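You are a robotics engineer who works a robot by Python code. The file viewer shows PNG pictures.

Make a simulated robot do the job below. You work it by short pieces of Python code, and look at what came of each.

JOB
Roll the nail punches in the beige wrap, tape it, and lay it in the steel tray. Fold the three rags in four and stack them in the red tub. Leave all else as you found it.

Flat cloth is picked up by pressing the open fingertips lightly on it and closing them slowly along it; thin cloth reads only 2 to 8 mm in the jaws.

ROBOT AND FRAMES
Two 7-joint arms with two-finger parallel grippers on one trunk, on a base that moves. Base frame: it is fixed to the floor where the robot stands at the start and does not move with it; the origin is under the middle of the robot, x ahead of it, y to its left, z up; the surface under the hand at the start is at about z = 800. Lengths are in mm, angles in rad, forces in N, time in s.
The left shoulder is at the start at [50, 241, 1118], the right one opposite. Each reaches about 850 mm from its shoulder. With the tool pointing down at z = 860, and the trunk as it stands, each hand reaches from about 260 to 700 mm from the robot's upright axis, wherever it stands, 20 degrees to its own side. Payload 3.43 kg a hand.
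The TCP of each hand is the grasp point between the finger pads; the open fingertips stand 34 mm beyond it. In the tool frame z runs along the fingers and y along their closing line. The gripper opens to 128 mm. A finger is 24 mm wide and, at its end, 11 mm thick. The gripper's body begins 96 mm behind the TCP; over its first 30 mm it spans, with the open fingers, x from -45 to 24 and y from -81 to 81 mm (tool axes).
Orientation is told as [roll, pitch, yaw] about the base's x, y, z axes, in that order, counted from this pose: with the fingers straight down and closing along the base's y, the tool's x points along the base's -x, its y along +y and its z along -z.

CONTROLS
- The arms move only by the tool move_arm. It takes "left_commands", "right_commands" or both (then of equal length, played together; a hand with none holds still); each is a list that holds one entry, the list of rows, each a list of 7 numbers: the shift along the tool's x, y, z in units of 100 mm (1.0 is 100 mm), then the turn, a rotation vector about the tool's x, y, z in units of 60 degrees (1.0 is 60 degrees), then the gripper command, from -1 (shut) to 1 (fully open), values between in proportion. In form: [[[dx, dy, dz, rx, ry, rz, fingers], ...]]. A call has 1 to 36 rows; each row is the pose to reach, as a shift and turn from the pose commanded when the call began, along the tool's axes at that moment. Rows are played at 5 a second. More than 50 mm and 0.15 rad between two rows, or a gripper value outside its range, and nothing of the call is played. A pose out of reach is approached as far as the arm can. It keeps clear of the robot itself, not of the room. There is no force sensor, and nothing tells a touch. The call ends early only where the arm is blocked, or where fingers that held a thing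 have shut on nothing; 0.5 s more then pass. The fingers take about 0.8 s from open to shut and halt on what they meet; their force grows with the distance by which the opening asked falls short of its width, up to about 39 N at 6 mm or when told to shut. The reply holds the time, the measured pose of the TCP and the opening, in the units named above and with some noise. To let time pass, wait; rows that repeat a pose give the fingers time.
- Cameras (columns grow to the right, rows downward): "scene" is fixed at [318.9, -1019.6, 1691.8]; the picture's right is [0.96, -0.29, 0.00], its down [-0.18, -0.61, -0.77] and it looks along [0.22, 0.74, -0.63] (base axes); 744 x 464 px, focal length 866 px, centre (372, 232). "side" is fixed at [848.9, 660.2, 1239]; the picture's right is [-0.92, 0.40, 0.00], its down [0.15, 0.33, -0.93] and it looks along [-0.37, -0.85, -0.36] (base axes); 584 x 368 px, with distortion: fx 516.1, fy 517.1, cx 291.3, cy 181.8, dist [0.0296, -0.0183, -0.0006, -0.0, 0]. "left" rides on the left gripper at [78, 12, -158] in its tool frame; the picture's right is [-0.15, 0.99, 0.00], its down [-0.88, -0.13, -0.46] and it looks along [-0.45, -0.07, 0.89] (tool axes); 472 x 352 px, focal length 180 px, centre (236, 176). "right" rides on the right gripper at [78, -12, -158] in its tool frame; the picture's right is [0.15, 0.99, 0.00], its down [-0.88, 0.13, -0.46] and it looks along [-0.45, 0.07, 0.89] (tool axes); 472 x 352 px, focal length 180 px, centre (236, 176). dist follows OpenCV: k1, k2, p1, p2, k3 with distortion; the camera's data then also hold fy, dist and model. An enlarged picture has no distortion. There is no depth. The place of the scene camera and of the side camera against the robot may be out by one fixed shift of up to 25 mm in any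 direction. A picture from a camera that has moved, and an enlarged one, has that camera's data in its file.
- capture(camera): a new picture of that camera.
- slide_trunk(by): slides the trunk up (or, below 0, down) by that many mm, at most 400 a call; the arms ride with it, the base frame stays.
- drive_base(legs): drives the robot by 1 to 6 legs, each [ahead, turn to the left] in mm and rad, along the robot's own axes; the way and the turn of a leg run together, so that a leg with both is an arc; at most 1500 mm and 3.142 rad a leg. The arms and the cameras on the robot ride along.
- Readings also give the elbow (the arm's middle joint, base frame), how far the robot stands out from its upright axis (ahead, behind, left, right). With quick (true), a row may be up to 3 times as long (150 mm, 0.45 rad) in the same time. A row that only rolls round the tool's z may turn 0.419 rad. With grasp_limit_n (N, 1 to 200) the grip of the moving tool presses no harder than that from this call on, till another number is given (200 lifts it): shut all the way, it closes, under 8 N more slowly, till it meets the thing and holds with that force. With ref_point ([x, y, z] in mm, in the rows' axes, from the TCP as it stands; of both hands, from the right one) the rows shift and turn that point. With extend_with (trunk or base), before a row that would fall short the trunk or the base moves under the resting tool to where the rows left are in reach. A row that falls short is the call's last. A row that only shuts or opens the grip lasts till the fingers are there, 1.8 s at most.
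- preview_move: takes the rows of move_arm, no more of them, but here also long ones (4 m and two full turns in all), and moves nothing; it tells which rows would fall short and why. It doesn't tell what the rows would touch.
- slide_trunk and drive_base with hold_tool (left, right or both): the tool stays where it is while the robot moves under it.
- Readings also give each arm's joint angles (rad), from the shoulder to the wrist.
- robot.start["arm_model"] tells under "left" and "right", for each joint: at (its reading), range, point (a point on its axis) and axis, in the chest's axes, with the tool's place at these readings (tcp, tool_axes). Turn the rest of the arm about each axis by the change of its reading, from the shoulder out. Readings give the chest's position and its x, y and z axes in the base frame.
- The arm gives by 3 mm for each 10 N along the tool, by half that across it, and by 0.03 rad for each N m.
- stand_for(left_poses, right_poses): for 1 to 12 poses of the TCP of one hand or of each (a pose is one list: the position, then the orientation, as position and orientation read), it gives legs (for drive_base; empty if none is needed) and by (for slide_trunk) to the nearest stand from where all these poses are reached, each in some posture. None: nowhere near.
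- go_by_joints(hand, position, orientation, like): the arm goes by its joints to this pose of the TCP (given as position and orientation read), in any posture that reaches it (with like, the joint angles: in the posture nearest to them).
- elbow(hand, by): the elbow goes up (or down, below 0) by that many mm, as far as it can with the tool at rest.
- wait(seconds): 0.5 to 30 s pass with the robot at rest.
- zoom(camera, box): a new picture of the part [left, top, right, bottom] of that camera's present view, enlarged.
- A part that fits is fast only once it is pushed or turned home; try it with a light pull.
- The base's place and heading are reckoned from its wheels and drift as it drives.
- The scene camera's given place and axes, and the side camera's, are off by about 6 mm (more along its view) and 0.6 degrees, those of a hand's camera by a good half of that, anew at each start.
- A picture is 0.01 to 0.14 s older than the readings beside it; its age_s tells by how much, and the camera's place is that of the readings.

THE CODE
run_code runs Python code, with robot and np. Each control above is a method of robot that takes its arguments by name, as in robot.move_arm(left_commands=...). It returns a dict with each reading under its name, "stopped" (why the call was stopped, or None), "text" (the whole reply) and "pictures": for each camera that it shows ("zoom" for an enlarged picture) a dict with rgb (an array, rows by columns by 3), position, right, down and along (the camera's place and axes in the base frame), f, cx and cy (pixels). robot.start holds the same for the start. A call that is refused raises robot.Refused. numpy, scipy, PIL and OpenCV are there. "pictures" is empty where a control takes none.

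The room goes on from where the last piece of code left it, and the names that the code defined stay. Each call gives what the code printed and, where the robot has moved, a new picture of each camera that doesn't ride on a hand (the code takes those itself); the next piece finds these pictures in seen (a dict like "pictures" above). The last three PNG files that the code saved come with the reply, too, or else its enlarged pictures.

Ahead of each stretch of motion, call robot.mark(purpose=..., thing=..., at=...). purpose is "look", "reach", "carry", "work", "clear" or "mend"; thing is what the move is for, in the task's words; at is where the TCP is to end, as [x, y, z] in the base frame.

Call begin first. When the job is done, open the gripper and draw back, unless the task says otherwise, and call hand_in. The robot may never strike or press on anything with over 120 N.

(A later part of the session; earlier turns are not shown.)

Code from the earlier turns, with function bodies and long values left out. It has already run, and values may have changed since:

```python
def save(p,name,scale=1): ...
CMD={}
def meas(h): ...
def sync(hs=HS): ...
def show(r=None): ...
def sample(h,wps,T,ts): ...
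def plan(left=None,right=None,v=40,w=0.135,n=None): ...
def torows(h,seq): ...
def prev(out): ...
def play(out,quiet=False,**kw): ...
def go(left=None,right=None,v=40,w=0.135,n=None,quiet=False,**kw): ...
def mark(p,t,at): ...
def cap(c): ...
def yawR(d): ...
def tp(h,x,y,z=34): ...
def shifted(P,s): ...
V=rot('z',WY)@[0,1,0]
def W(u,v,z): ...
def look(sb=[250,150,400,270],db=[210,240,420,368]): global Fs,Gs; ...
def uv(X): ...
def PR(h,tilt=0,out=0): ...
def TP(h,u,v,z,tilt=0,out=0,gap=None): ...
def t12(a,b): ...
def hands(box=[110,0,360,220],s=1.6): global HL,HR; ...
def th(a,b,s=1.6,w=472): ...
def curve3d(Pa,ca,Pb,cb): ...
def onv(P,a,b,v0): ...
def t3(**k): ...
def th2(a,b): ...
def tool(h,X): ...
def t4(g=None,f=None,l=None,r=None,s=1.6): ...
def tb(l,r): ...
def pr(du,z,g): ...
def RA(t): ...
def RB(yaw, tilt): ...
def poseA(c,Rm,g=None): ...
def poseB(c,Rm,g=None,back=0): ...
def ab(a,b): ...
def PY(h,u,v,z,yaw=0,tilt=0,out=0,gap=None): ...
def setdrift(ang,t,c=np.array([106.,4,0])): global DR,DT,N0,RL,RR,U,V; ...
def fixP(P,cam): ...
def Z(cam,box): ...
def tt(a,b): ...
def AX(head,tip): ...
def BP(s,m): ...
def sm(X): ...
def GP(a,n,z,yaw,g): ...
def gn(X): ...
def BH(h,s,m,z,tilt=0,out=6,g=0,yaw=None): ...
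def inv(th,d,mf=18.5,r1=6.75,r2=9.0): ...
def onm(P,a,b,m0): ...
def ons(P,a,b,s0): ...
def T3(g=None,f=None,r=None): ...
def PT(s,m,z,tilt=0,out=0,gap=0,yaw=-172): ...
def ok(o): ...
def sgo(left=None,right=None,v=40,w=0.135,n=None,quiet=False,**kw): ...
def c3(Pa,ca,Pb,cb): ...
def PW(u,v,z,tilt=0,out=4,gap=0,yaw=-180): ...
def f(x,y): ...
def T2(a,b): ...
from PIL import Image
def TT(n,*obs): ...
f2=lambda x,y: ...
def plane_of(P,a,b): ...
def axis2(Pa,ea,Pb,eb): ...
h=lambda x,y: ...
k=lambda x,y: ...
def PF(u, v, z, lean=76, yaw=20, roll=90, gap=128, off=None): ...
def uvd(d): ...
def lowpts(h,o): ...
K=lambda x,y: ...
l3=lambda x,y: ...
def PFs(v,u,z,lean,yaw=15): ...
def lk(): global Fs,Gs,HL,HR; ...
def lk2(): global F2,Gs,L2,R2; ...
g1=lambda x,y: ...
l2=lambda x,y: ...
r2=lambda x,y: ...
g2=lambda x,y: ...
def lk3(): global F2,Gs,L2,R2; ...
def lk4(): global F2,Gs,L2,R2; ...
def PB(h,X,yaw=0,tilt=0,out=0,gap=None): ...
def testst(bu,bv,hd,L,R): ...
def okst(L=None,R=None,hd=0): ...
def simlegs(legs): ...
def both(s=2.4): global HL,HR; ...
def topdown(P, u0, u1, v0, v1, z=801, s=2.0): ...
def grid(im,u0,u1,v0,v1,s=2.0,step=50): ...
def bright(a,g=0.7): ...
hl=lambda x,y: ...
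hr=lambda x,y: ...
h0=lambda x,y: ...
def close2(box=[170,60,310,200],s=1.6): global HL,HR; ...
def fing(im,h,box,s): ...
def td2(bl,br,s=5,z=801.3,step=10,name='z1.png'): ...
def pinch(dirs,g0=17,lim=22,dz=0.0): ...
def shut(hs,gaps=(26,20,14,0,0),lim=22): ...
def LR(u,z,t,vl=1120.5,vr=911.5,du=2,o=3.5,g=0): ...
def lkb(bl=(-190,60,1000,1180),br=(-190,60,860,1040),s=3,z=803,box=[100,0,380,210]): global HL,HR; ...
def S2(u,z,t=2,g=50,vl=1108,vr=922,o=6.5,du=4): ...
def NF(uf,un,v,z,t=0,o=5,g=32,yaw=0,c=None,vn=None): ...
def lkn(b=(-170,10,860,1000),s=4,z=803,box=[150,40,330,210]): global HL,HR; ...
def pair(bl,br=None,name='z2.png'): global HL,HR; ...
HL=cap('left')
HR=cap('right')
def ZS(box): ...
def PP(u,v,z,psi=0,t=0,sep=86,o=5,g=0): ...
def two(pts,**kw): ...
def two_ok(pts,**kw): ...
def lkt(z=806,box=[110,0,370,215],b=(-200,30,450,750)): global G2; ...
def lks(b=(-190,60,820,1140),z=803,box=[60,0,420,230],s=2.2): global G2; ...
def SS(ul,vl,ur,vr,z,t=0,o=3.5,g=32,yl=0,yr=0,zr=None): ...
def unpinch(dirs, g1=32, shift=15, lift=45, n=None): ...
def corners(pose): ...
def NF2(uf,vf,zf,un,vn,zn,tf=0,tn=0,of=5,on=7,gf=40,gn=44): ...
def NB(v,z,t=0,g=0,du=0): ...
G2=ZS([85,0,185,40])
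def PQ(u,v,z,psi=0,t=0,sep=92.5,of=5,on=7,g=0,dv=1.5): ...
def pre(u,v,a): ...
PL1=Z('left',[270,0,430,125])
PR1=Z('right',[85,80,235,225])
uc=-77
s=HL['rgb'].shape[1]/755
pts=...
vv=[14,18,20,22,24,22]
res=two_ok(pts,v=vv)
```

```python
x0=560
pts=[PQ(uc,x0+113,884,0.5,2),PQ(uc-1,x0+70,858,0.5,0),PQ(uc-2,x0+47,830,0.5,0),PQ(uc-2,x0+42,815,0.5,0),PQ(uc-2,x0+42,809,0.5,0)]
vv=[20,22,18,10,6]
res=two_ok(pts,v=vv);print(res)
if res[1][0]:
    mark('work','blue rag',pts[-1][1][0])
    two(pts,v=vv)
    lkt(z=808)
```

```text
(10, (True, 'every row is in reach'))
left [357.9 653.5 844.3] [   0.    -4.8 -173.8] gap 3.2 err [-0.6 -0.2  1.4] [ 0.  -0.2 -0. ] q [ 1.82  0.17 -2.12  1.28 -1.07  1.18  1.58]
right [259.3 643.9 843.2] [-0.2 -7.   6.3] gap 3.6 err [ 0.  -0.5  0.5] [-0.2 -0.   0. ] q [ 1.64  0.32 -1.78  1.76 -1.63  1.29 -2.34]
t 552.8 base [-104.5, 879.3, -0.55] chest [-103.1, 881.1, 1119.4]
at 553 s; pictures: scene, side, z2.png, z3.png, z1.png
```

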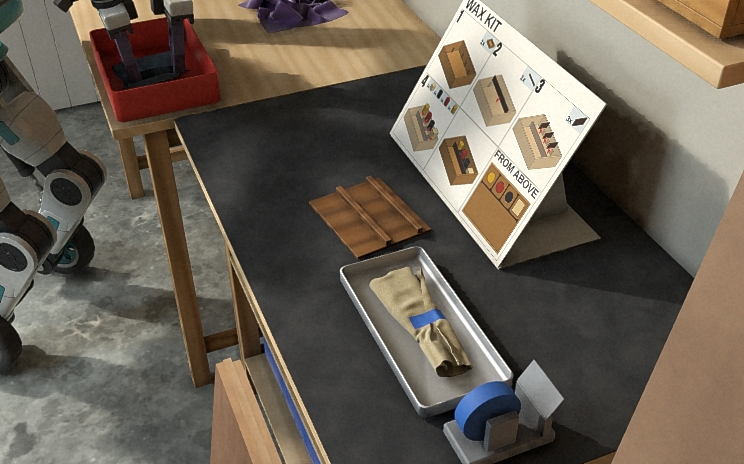

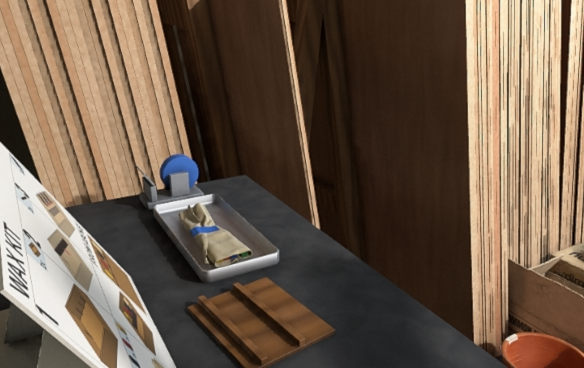

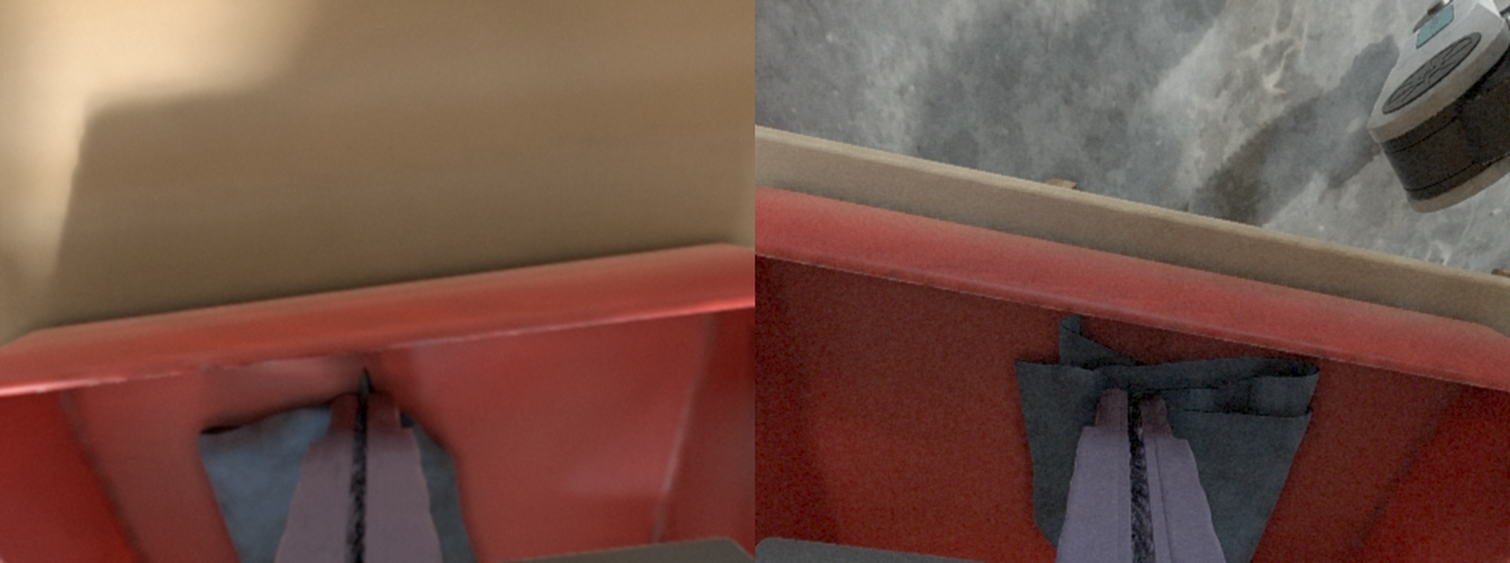

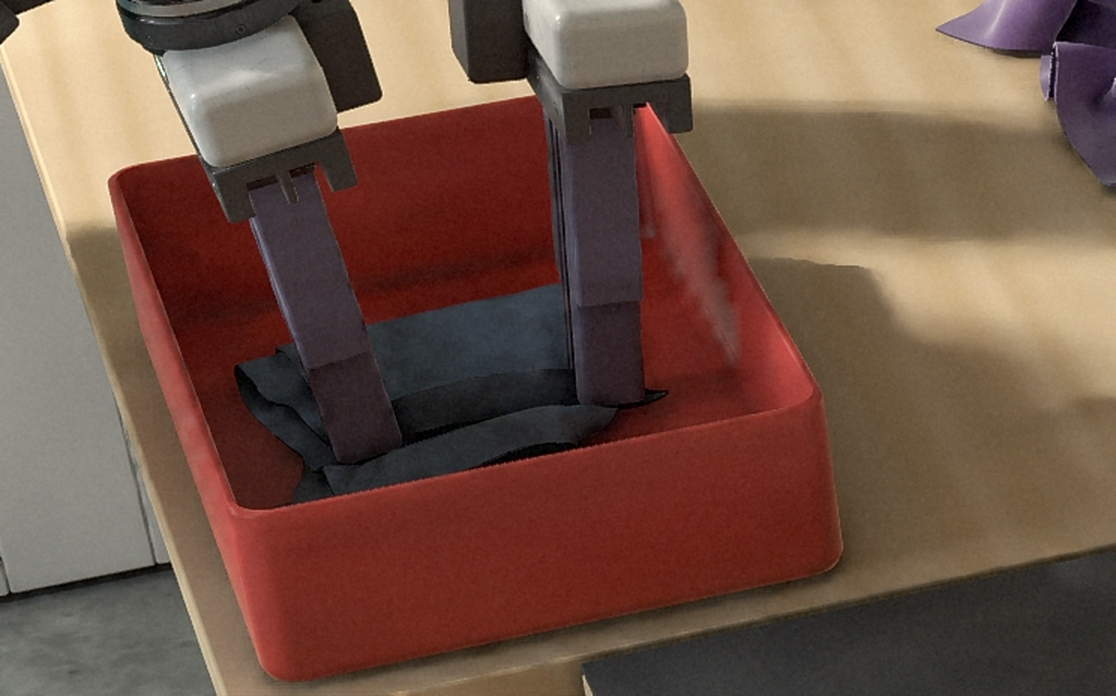

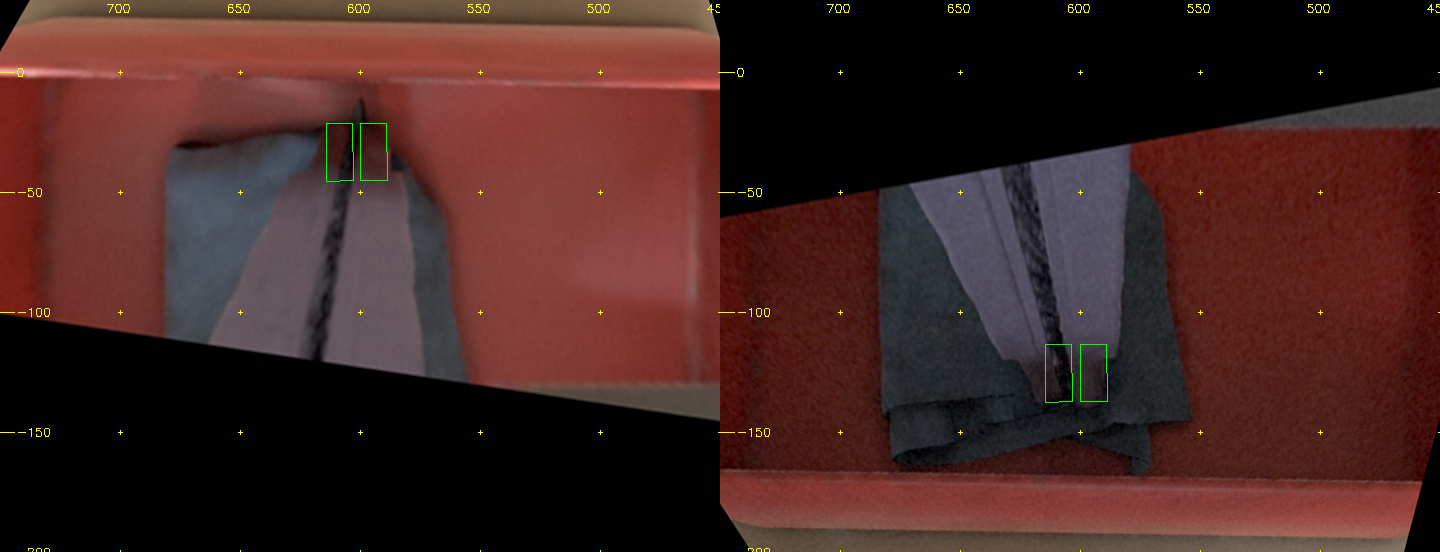

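```python
def unpinch2(dirs,g1=44,dz={},lift=50,g0=3.5,back=0):
    wp={}
    for h,d in dirs.items():
        p,Rm=CMD[h];d=np.array(d,float);e=np.array([0,0,1.]);p=p+e*dz.get(h,0)
        gs=list(np.linspace(12,g1,int(round((g1-12)/8))+1));sh=[0]+[(g-g0)/2 for g in gs]
        w=[(p+d*s_,Rm,g) for s_,g in zip(sh,gs+[g1])]
        w+=[(p+d*(sh[-1]+2)+e*10,Rm,g1),(p+d*(sh[-1]-back)+e*lift,Rm,g1)]
        wp[h]=w
    o=plan(wp.get('left'),wp.get('right'),v=24);return play(o,grasp_limit_n=200)
mark('clear','blue rag',CMD['right'][0]+[0,0,90])
unpinch2({'left':-V,'right':-V},dz={'left':0.0,'right':-0.8},lift=90,back=20)
lkt(z=809)
```

```text
left [359.  654.  933.3] [   0.    -4.7 -173.8] gap 43.6 err [0.5 0.6 0.4] [ 0.  -0.3 -0. ] q [ 1.96  0.2  -2.04  1.28 -1.    1.34  1.57]
right [259.6 644.3 932.1] [-0.2 -7.1  6.3] gap 44.3 err [0.3 0.2 0.2] [-0.2 -0.1  0. ] q [ 1.79  0.33 -1.68  1.76 -1.46  1.41 -2.38]
t 555.9 base [-104.5, 879.3, -0.55] chest [-102.7, 880.7, 1120.1]
at 556 s; pictures: scene, side, z2.png, z3.png, z1.png
```

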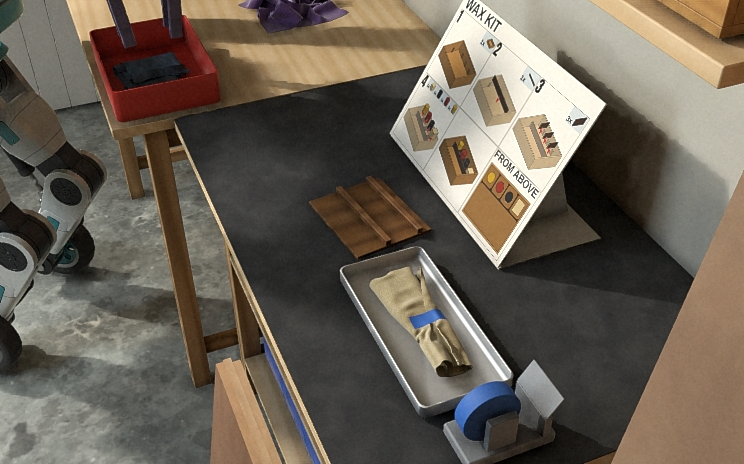

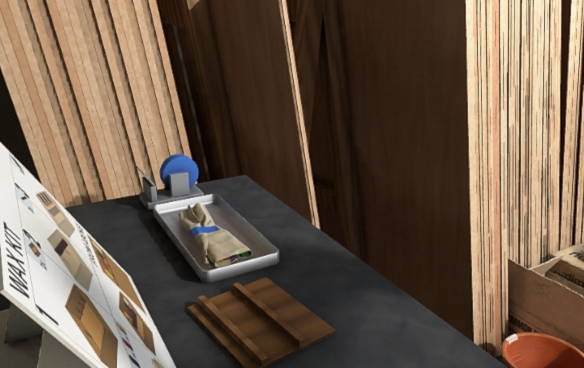

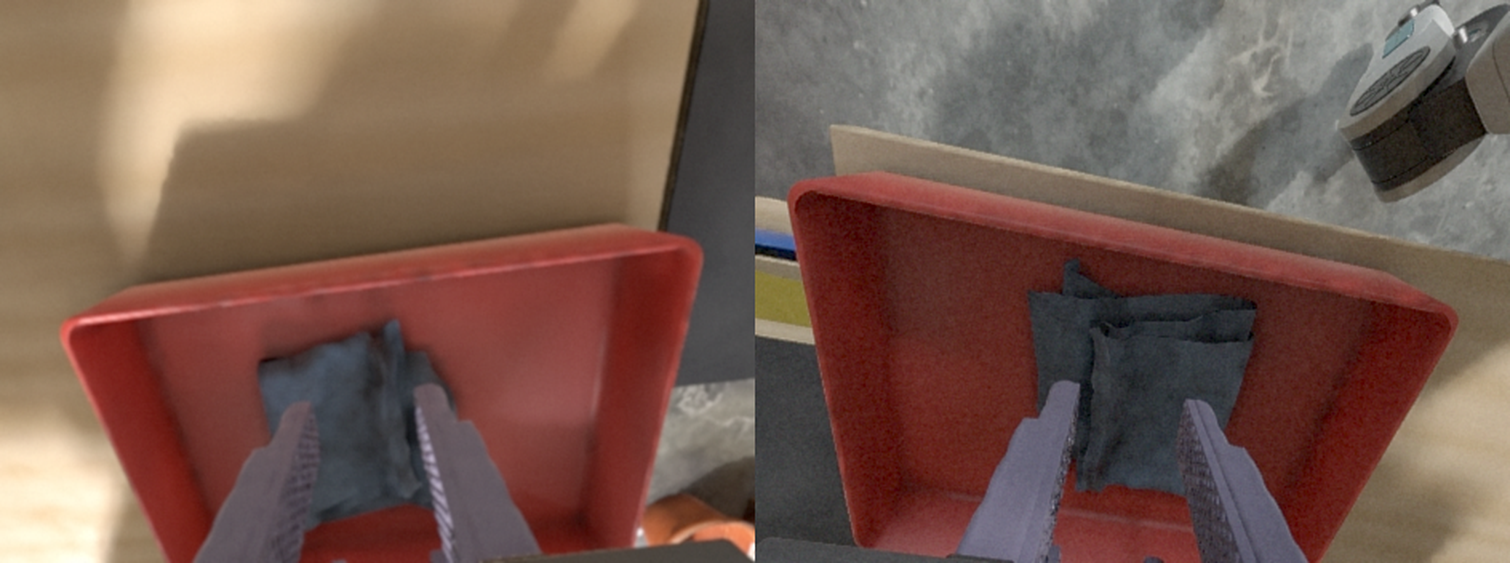

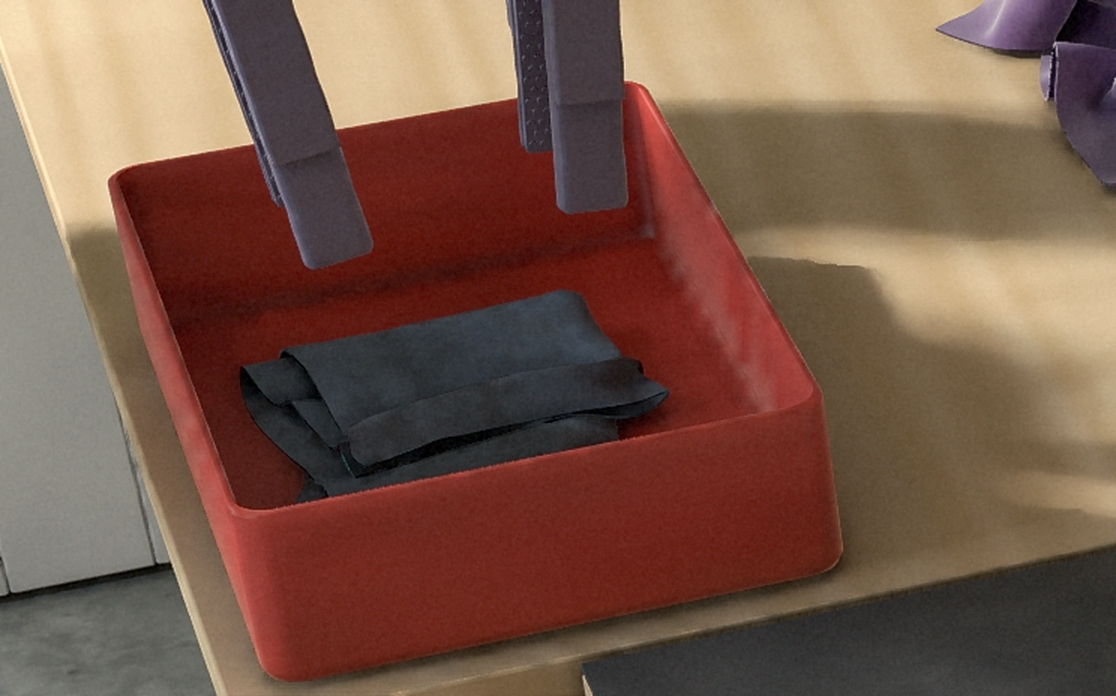

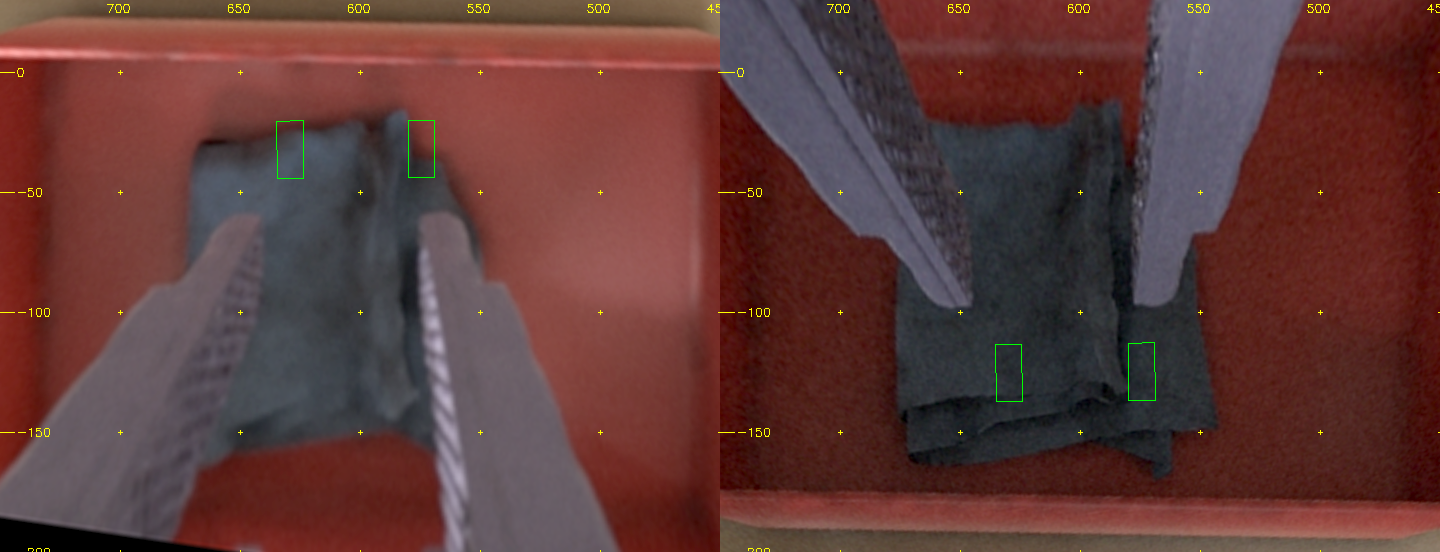

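```python
HL=Z('left',[190,100,290,215]);HR=Z('right',[190,90,290,205])
Image.fromarray(np.hstack([bright(HL['rgb'],.7),bright(HR['rgb'],.55)])).resize((int(1.8*(HL['rgb'].shape[1]+HR['rgb'].shape[1])),int(1.8*HL['rgb'].shape[0])),Image.LANCZOS).save('z2.png')
G2=ZS([105,45,195,100]);save(dict(rgb=bright(G2['rgb'],.55)),'z3.png',1.6)
print(HL['rgb'].shape,HR['rgb'].shape,G2['rgb'].shape)
```

```text
(352, 472, 3) (352, 472, 3) (464, 744, 3)
at 556 s; pictures: z2.png, z3.png
```

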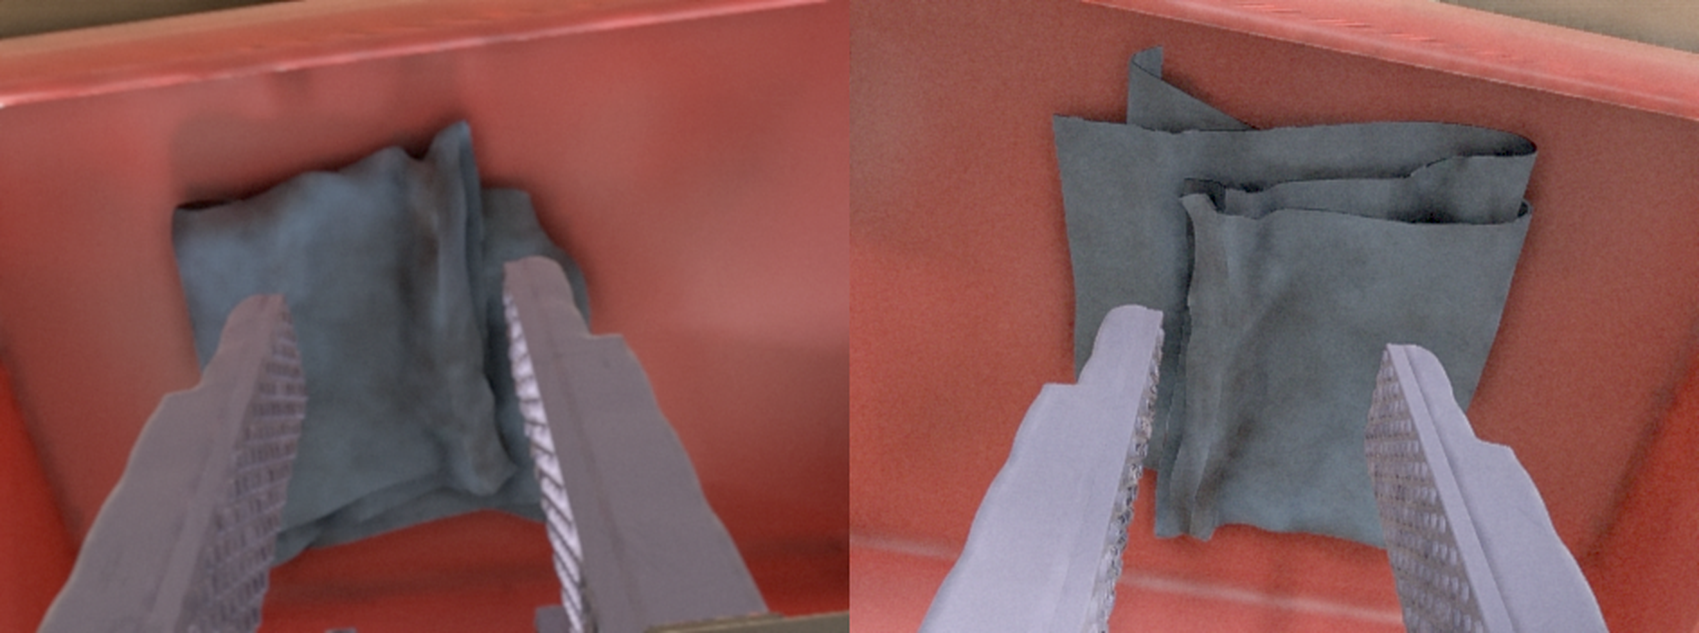

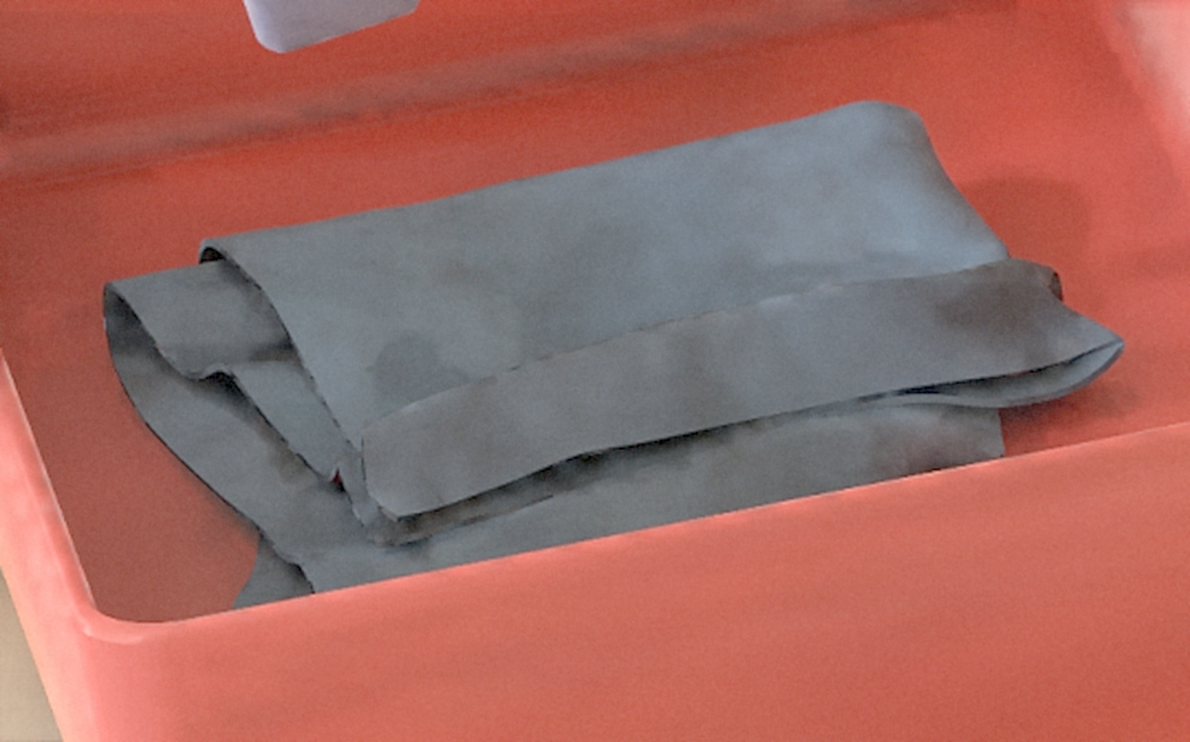

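```python
k=1.8;o=472*k
TT('near crest',(G2,365/1.6,425/1.6),(HR,(1207-o)/k,197/k),(HL,478/k,492/k))
TT('near edge',(G2,397/1.6,517/1.6),(HR,(1181-o)/k,200/k),(HL,514/k,470/k))
TT('far crest',(G2,1045/1.6,266/1.6),(HL,398/k,148/k),(HR,(1205-o)/k,540/k))
TT('far edge',(G2,1122/1.6,345/1.6),(HL,462/k,122/k),(HR,(1158-o)/k,533/k))
TT('fold near top',(G2,205/1.6,243/1.6),(HR,(1528-o)/k,218/k))
TT('fold near inner',(G2,108/1.6,286/1.6),(HR,(1535-o)/k,152/k))
TT('fold far',(G2,885/1.6,103/1.6),(HL,177/k,215/k))
```

```text
near crest [-133.5  588.1  819.3] [3.4, 3.6, 2.2]
near edge [-131.3  577.7  810.1] [2.4, 1.2, 2.2]
far crest [-18.9 600.8 816.8] [0.6, 0.7, 0.5]
far edge [-13.9 583.3 810.6] [1.9, 1.7, 1.4]
fold near top [-141.3  675.   810.4] [1.0, 1.0]
fold near inner [-158.2  672.1  807.6] [1.2, 1.2]
fold far [-29.1 665.1 817.2] [1.0, 1.0]
at 556 s; pictures: none, as the robot has not moved
```

```python
a=NF2(-34,597,835,-120,592,835,0,0,5,6,12,12);b=NF2(-34,597,816,-120,592,816,0,0,5,6,12,12);c=NF2(-34,597,808.6,-120,592,807.9,0,0,5,6,12,12)
print(two_ok([a,b,c]))
mark('work','blue rag',c[1][0])
two([a,b,c],v=[28,14,7])
close2([185,90,295,200])
```

```text
(4, (True, 'every row is in reach'))
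left [357.5 649.3 842.9] [  -0.2   -4.8 -174.3] gap 12.2 err [-0.2  0.4  0.4] [ 0.2 -0.2 -0. ] q [ 1.82  0.15 -2.12  1.26 -1.06  1.18  1.57]
right [265.8 634.1 843.3] [ 0.2 -6.   5.9] gap 11.9 err [-0.3 -0.6  1.6] [0.2 0.  0.2] q [ 1.64  0.32 -1.78  1.71 -1.6   1.29 -2.39]
t 557.5 base [-104.5, 879.3, -0.55] chest [-103.2, 881.1, 1119.7]
at 558 s; pictures: scene, side, z3.png
```

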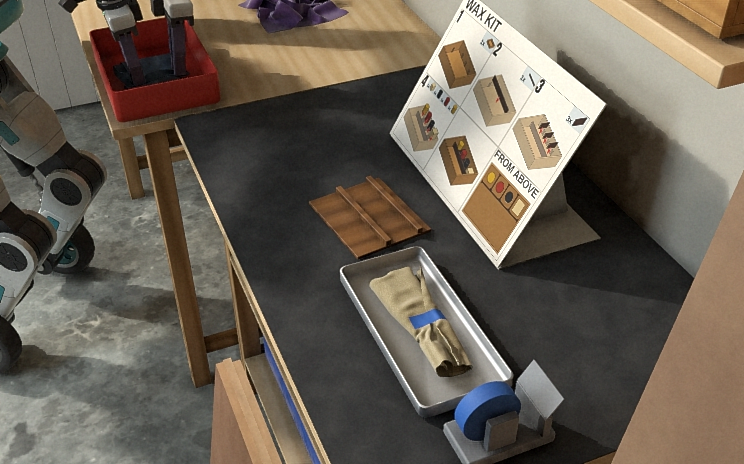

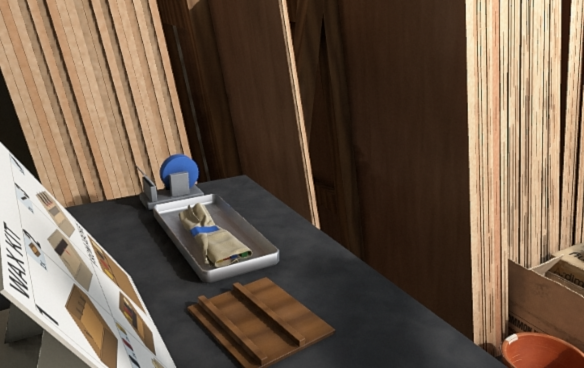

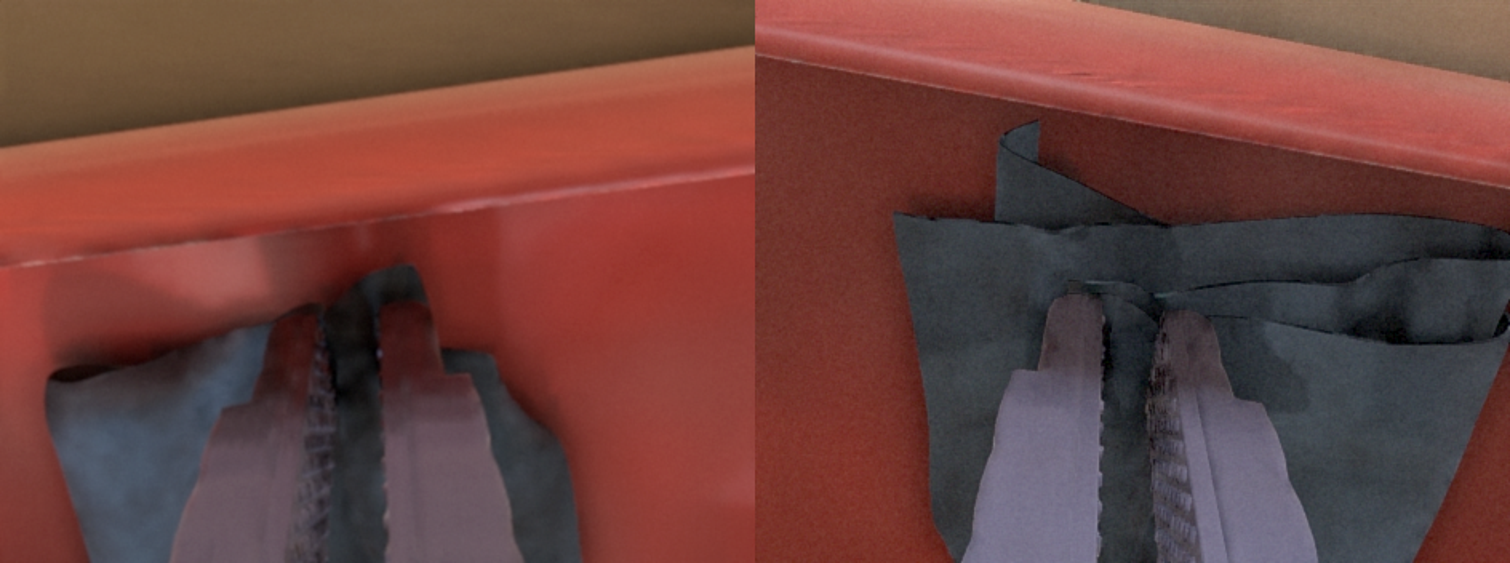

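```python
e=np.array([0,0,1.]);wp={}
for h,dz in (('left',-0.8),('right',0)):
    p,Rm=CMD[h];p=p+e*dz
    wp[h]=[(p,Rm,18),(p-V*3,Rm,25),(p-V*6.5,Rm,32),(p-V*10,Rm,32),(p-V*11+e*10,Rm,32),(p+V*10+e*95,Rm,32)]
mark('work','blue rag',wp['right'][3][0])
r=play(plan(wp['left'],wp['right'],v=28))
lkt(z=809)
G2=ZS([105,45,195,100]);save(dict(rgb=bright(G2['rgb'],.55)),'z3.png',1.6)
```

```text
left [356.9 659.1 937.6] [-1.000e-01 -4.700e+00 -1.743e+02] gap 32.0 err [0.2 0.2 0.9] [ 0.1 -0.3 -0. ] q [ 1.98  0.21 -2.04  1.31 -0.99  1.34  1.57]
right [265.2 644.5 937.2] [ 0.1 -6.1  5.8] gap 31.7 err [ 0.1 -0.1  0.5] [ 0.1 -0.1  0.1] q [ 1.8   0.31 -1.67  1.71 -1.43  1.43 -2.4 ]
t 560.0 base [-104.5, 879.3, -0.55] chest [-102.7, 880.8, 1119.4]
at 560 s; pictures: scene, side, z2.png, z1.png, z3.png
```

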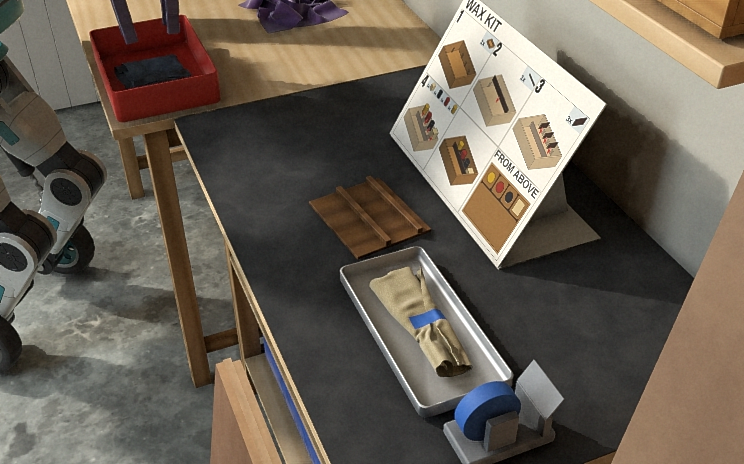

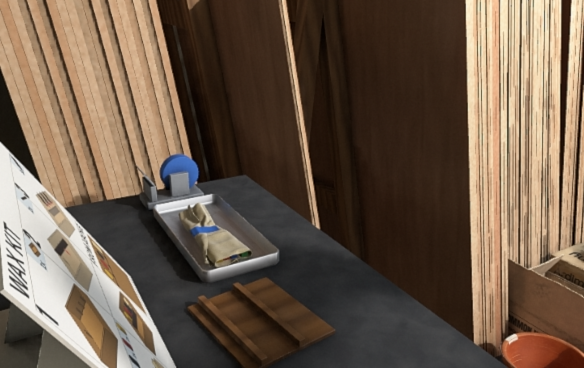

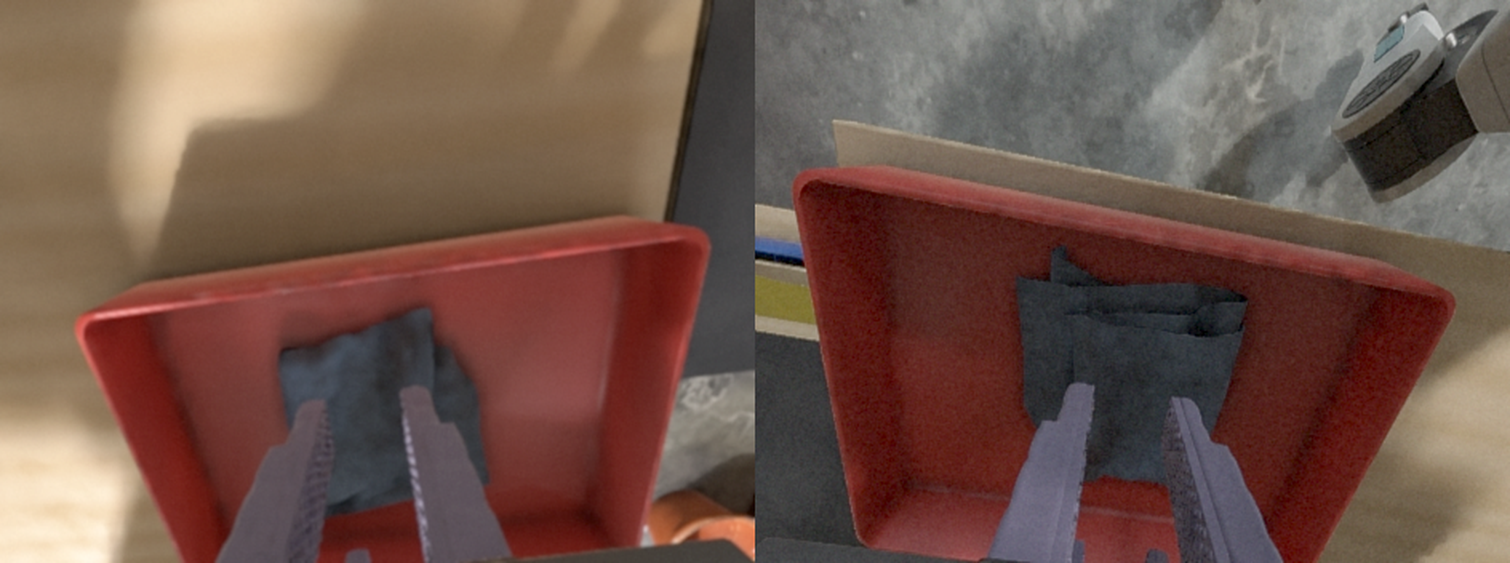

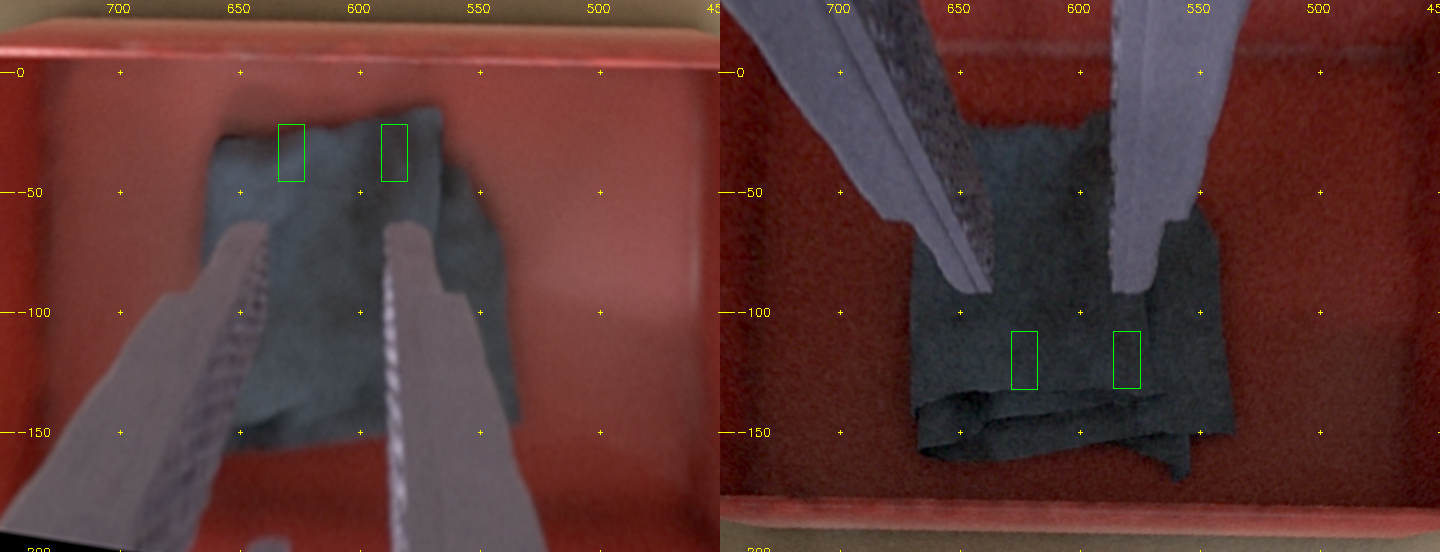

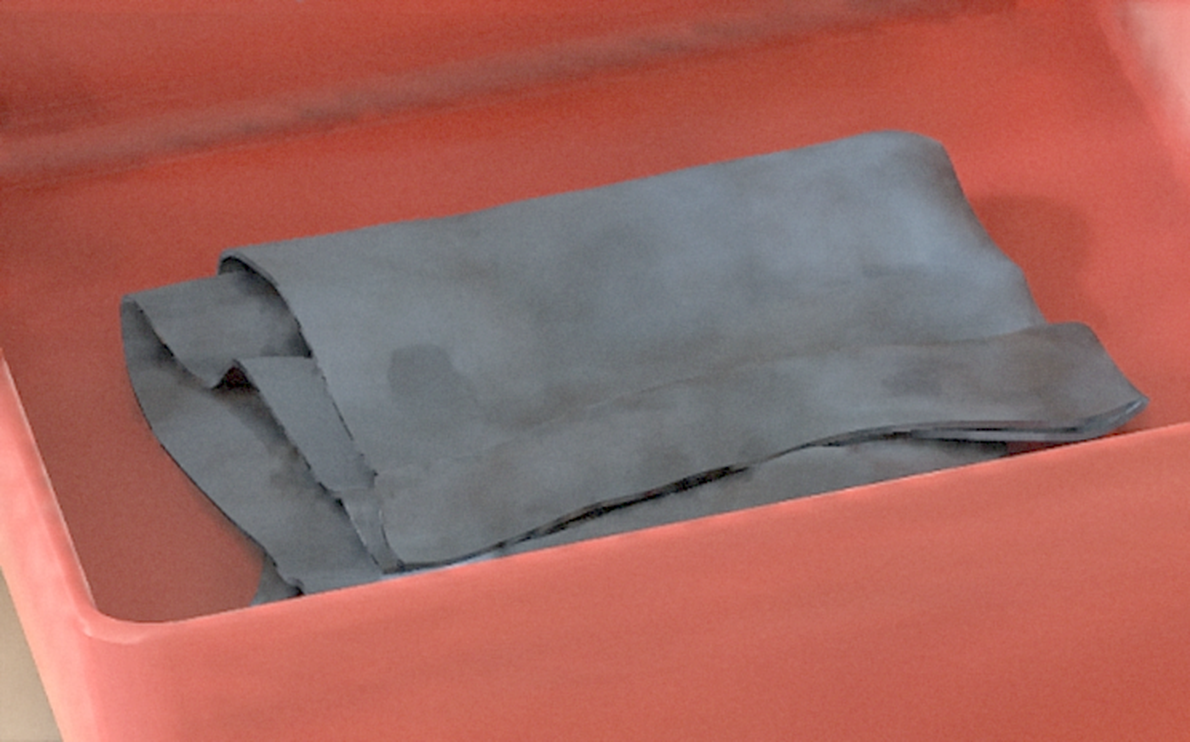

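```python
b=(150,470,680,980)
Image.fromarray(np.hstack([grid(bright(topdown(P,*b,z=803,s=2.5),.7),*b,s=2.5) for P in (PL1,PR1)])).save('z1.png')
G3=ZS([235,0,355,45]);save(dict(rgb=bright(G3['rgb'],.6)),'z3.png',1.6)
Image.fromarray(np.hstack([bright(PL1['rgb'],.7),bright(PR1['rgb'],.55)])).resize((1699,634),Image.LANCZOS).save('z2.png')
```

```text
at 560 s; pictures: z1.png, z3.png, z2.png
```

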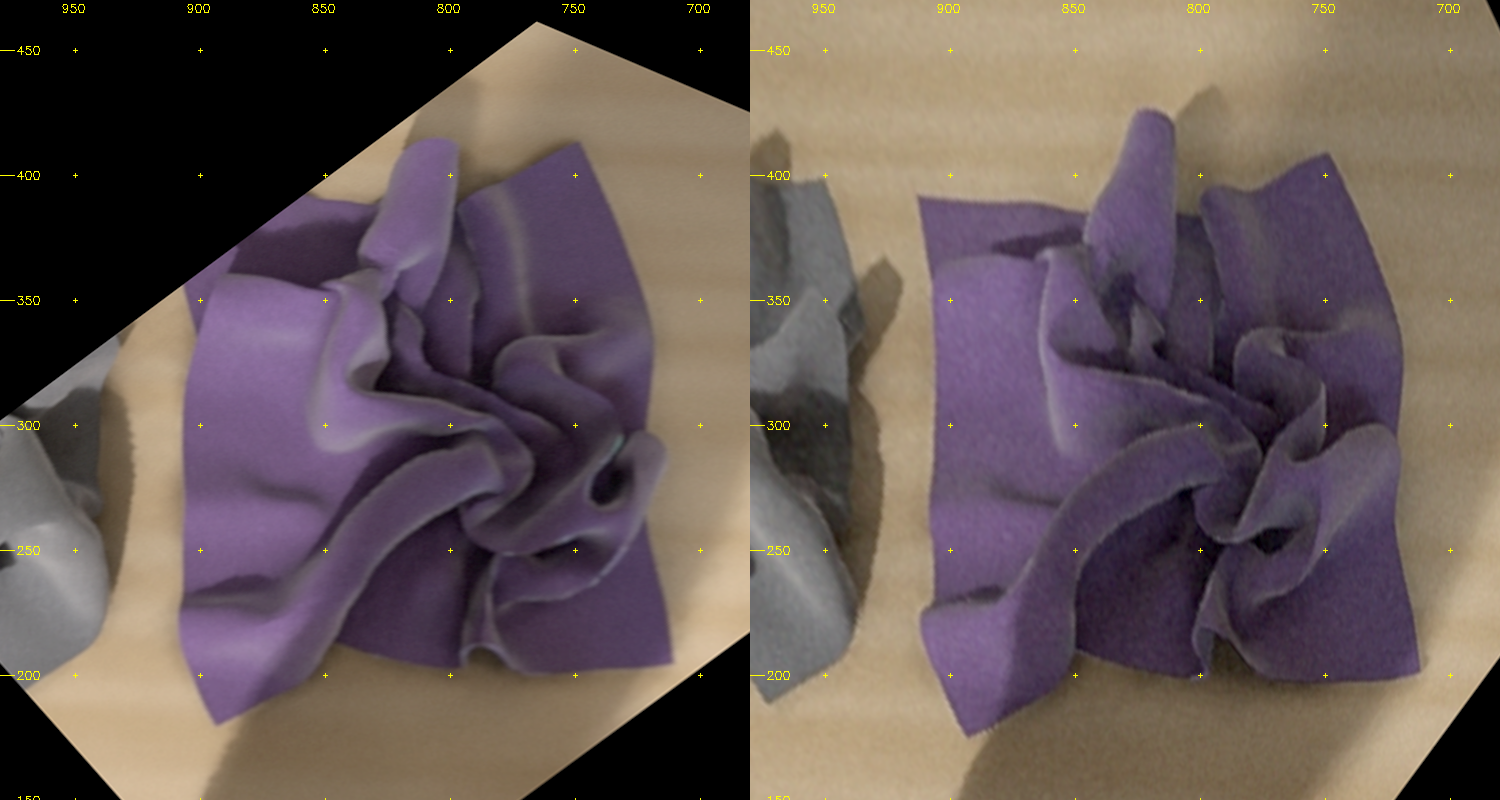

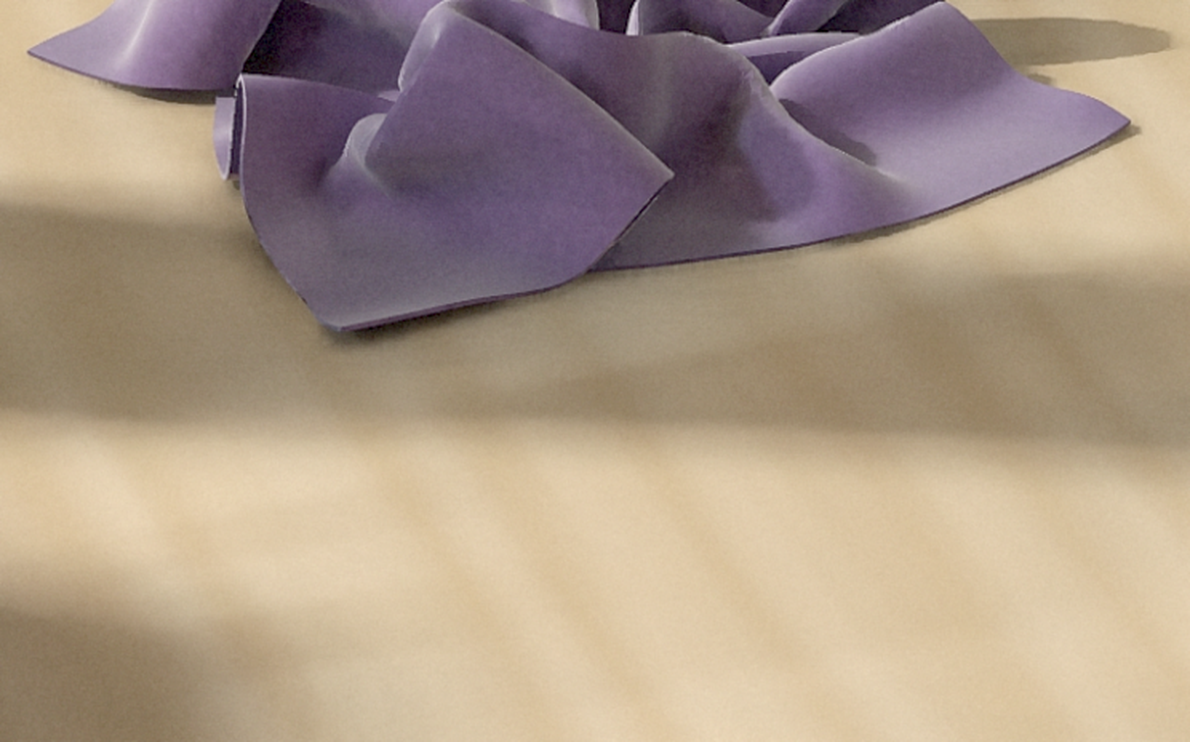

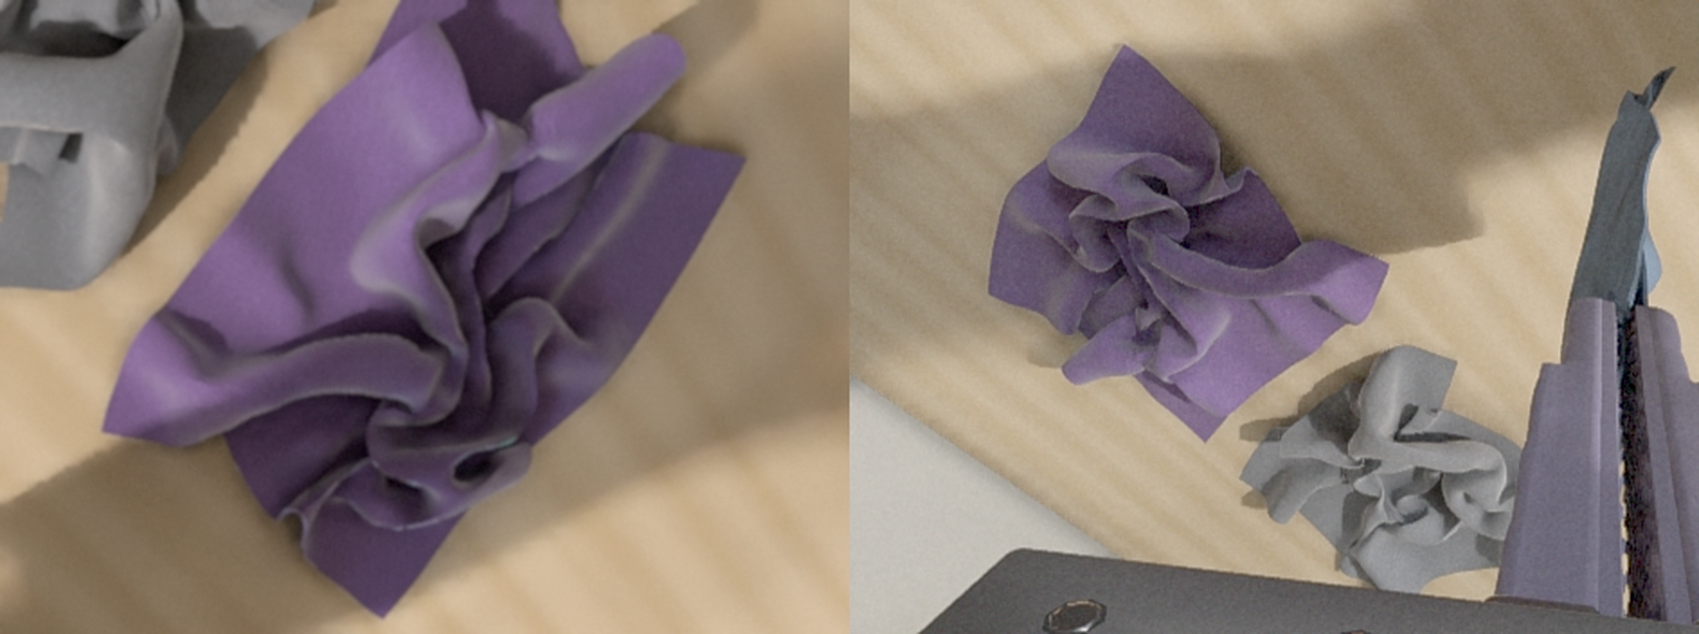

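```python
b=(150,470,900,1240)
cands=[(k,v) for k,v in list(globals().items()) if isinstance(v,dict) and 'rgb' in v and 'position' in v and 'f' in v]
for k,P in cands:
    X=W(300,1070,805)-np.array(P['position']);d=X@np.array(P['along'])
    if d<=0: continue
    x=P['cx']+P['f']*(X@np.array(P['right']))/d;y=P['cy']+P['f']*(X@np.array(P['down']))/d
    if 0<x<P['rgb'].shape[1] and 0<y<P['rgb'].shape[0]: print(k,uv(P['position']),round(x),round(y),round(P['f']),round(d))
Image.fromarray(grid(bright(topdown(PR1,*b,z=803,s=2.5),.6),*b,s=2.5)).save('z1.png')
both()
```

```text
P [  64.5  962.7 1144.2] 387 58 180 292
PR1 [ -65.   819.4 1279.7] 326 288 436 630
at 560 s; pictures: z1.png, z2.png
```

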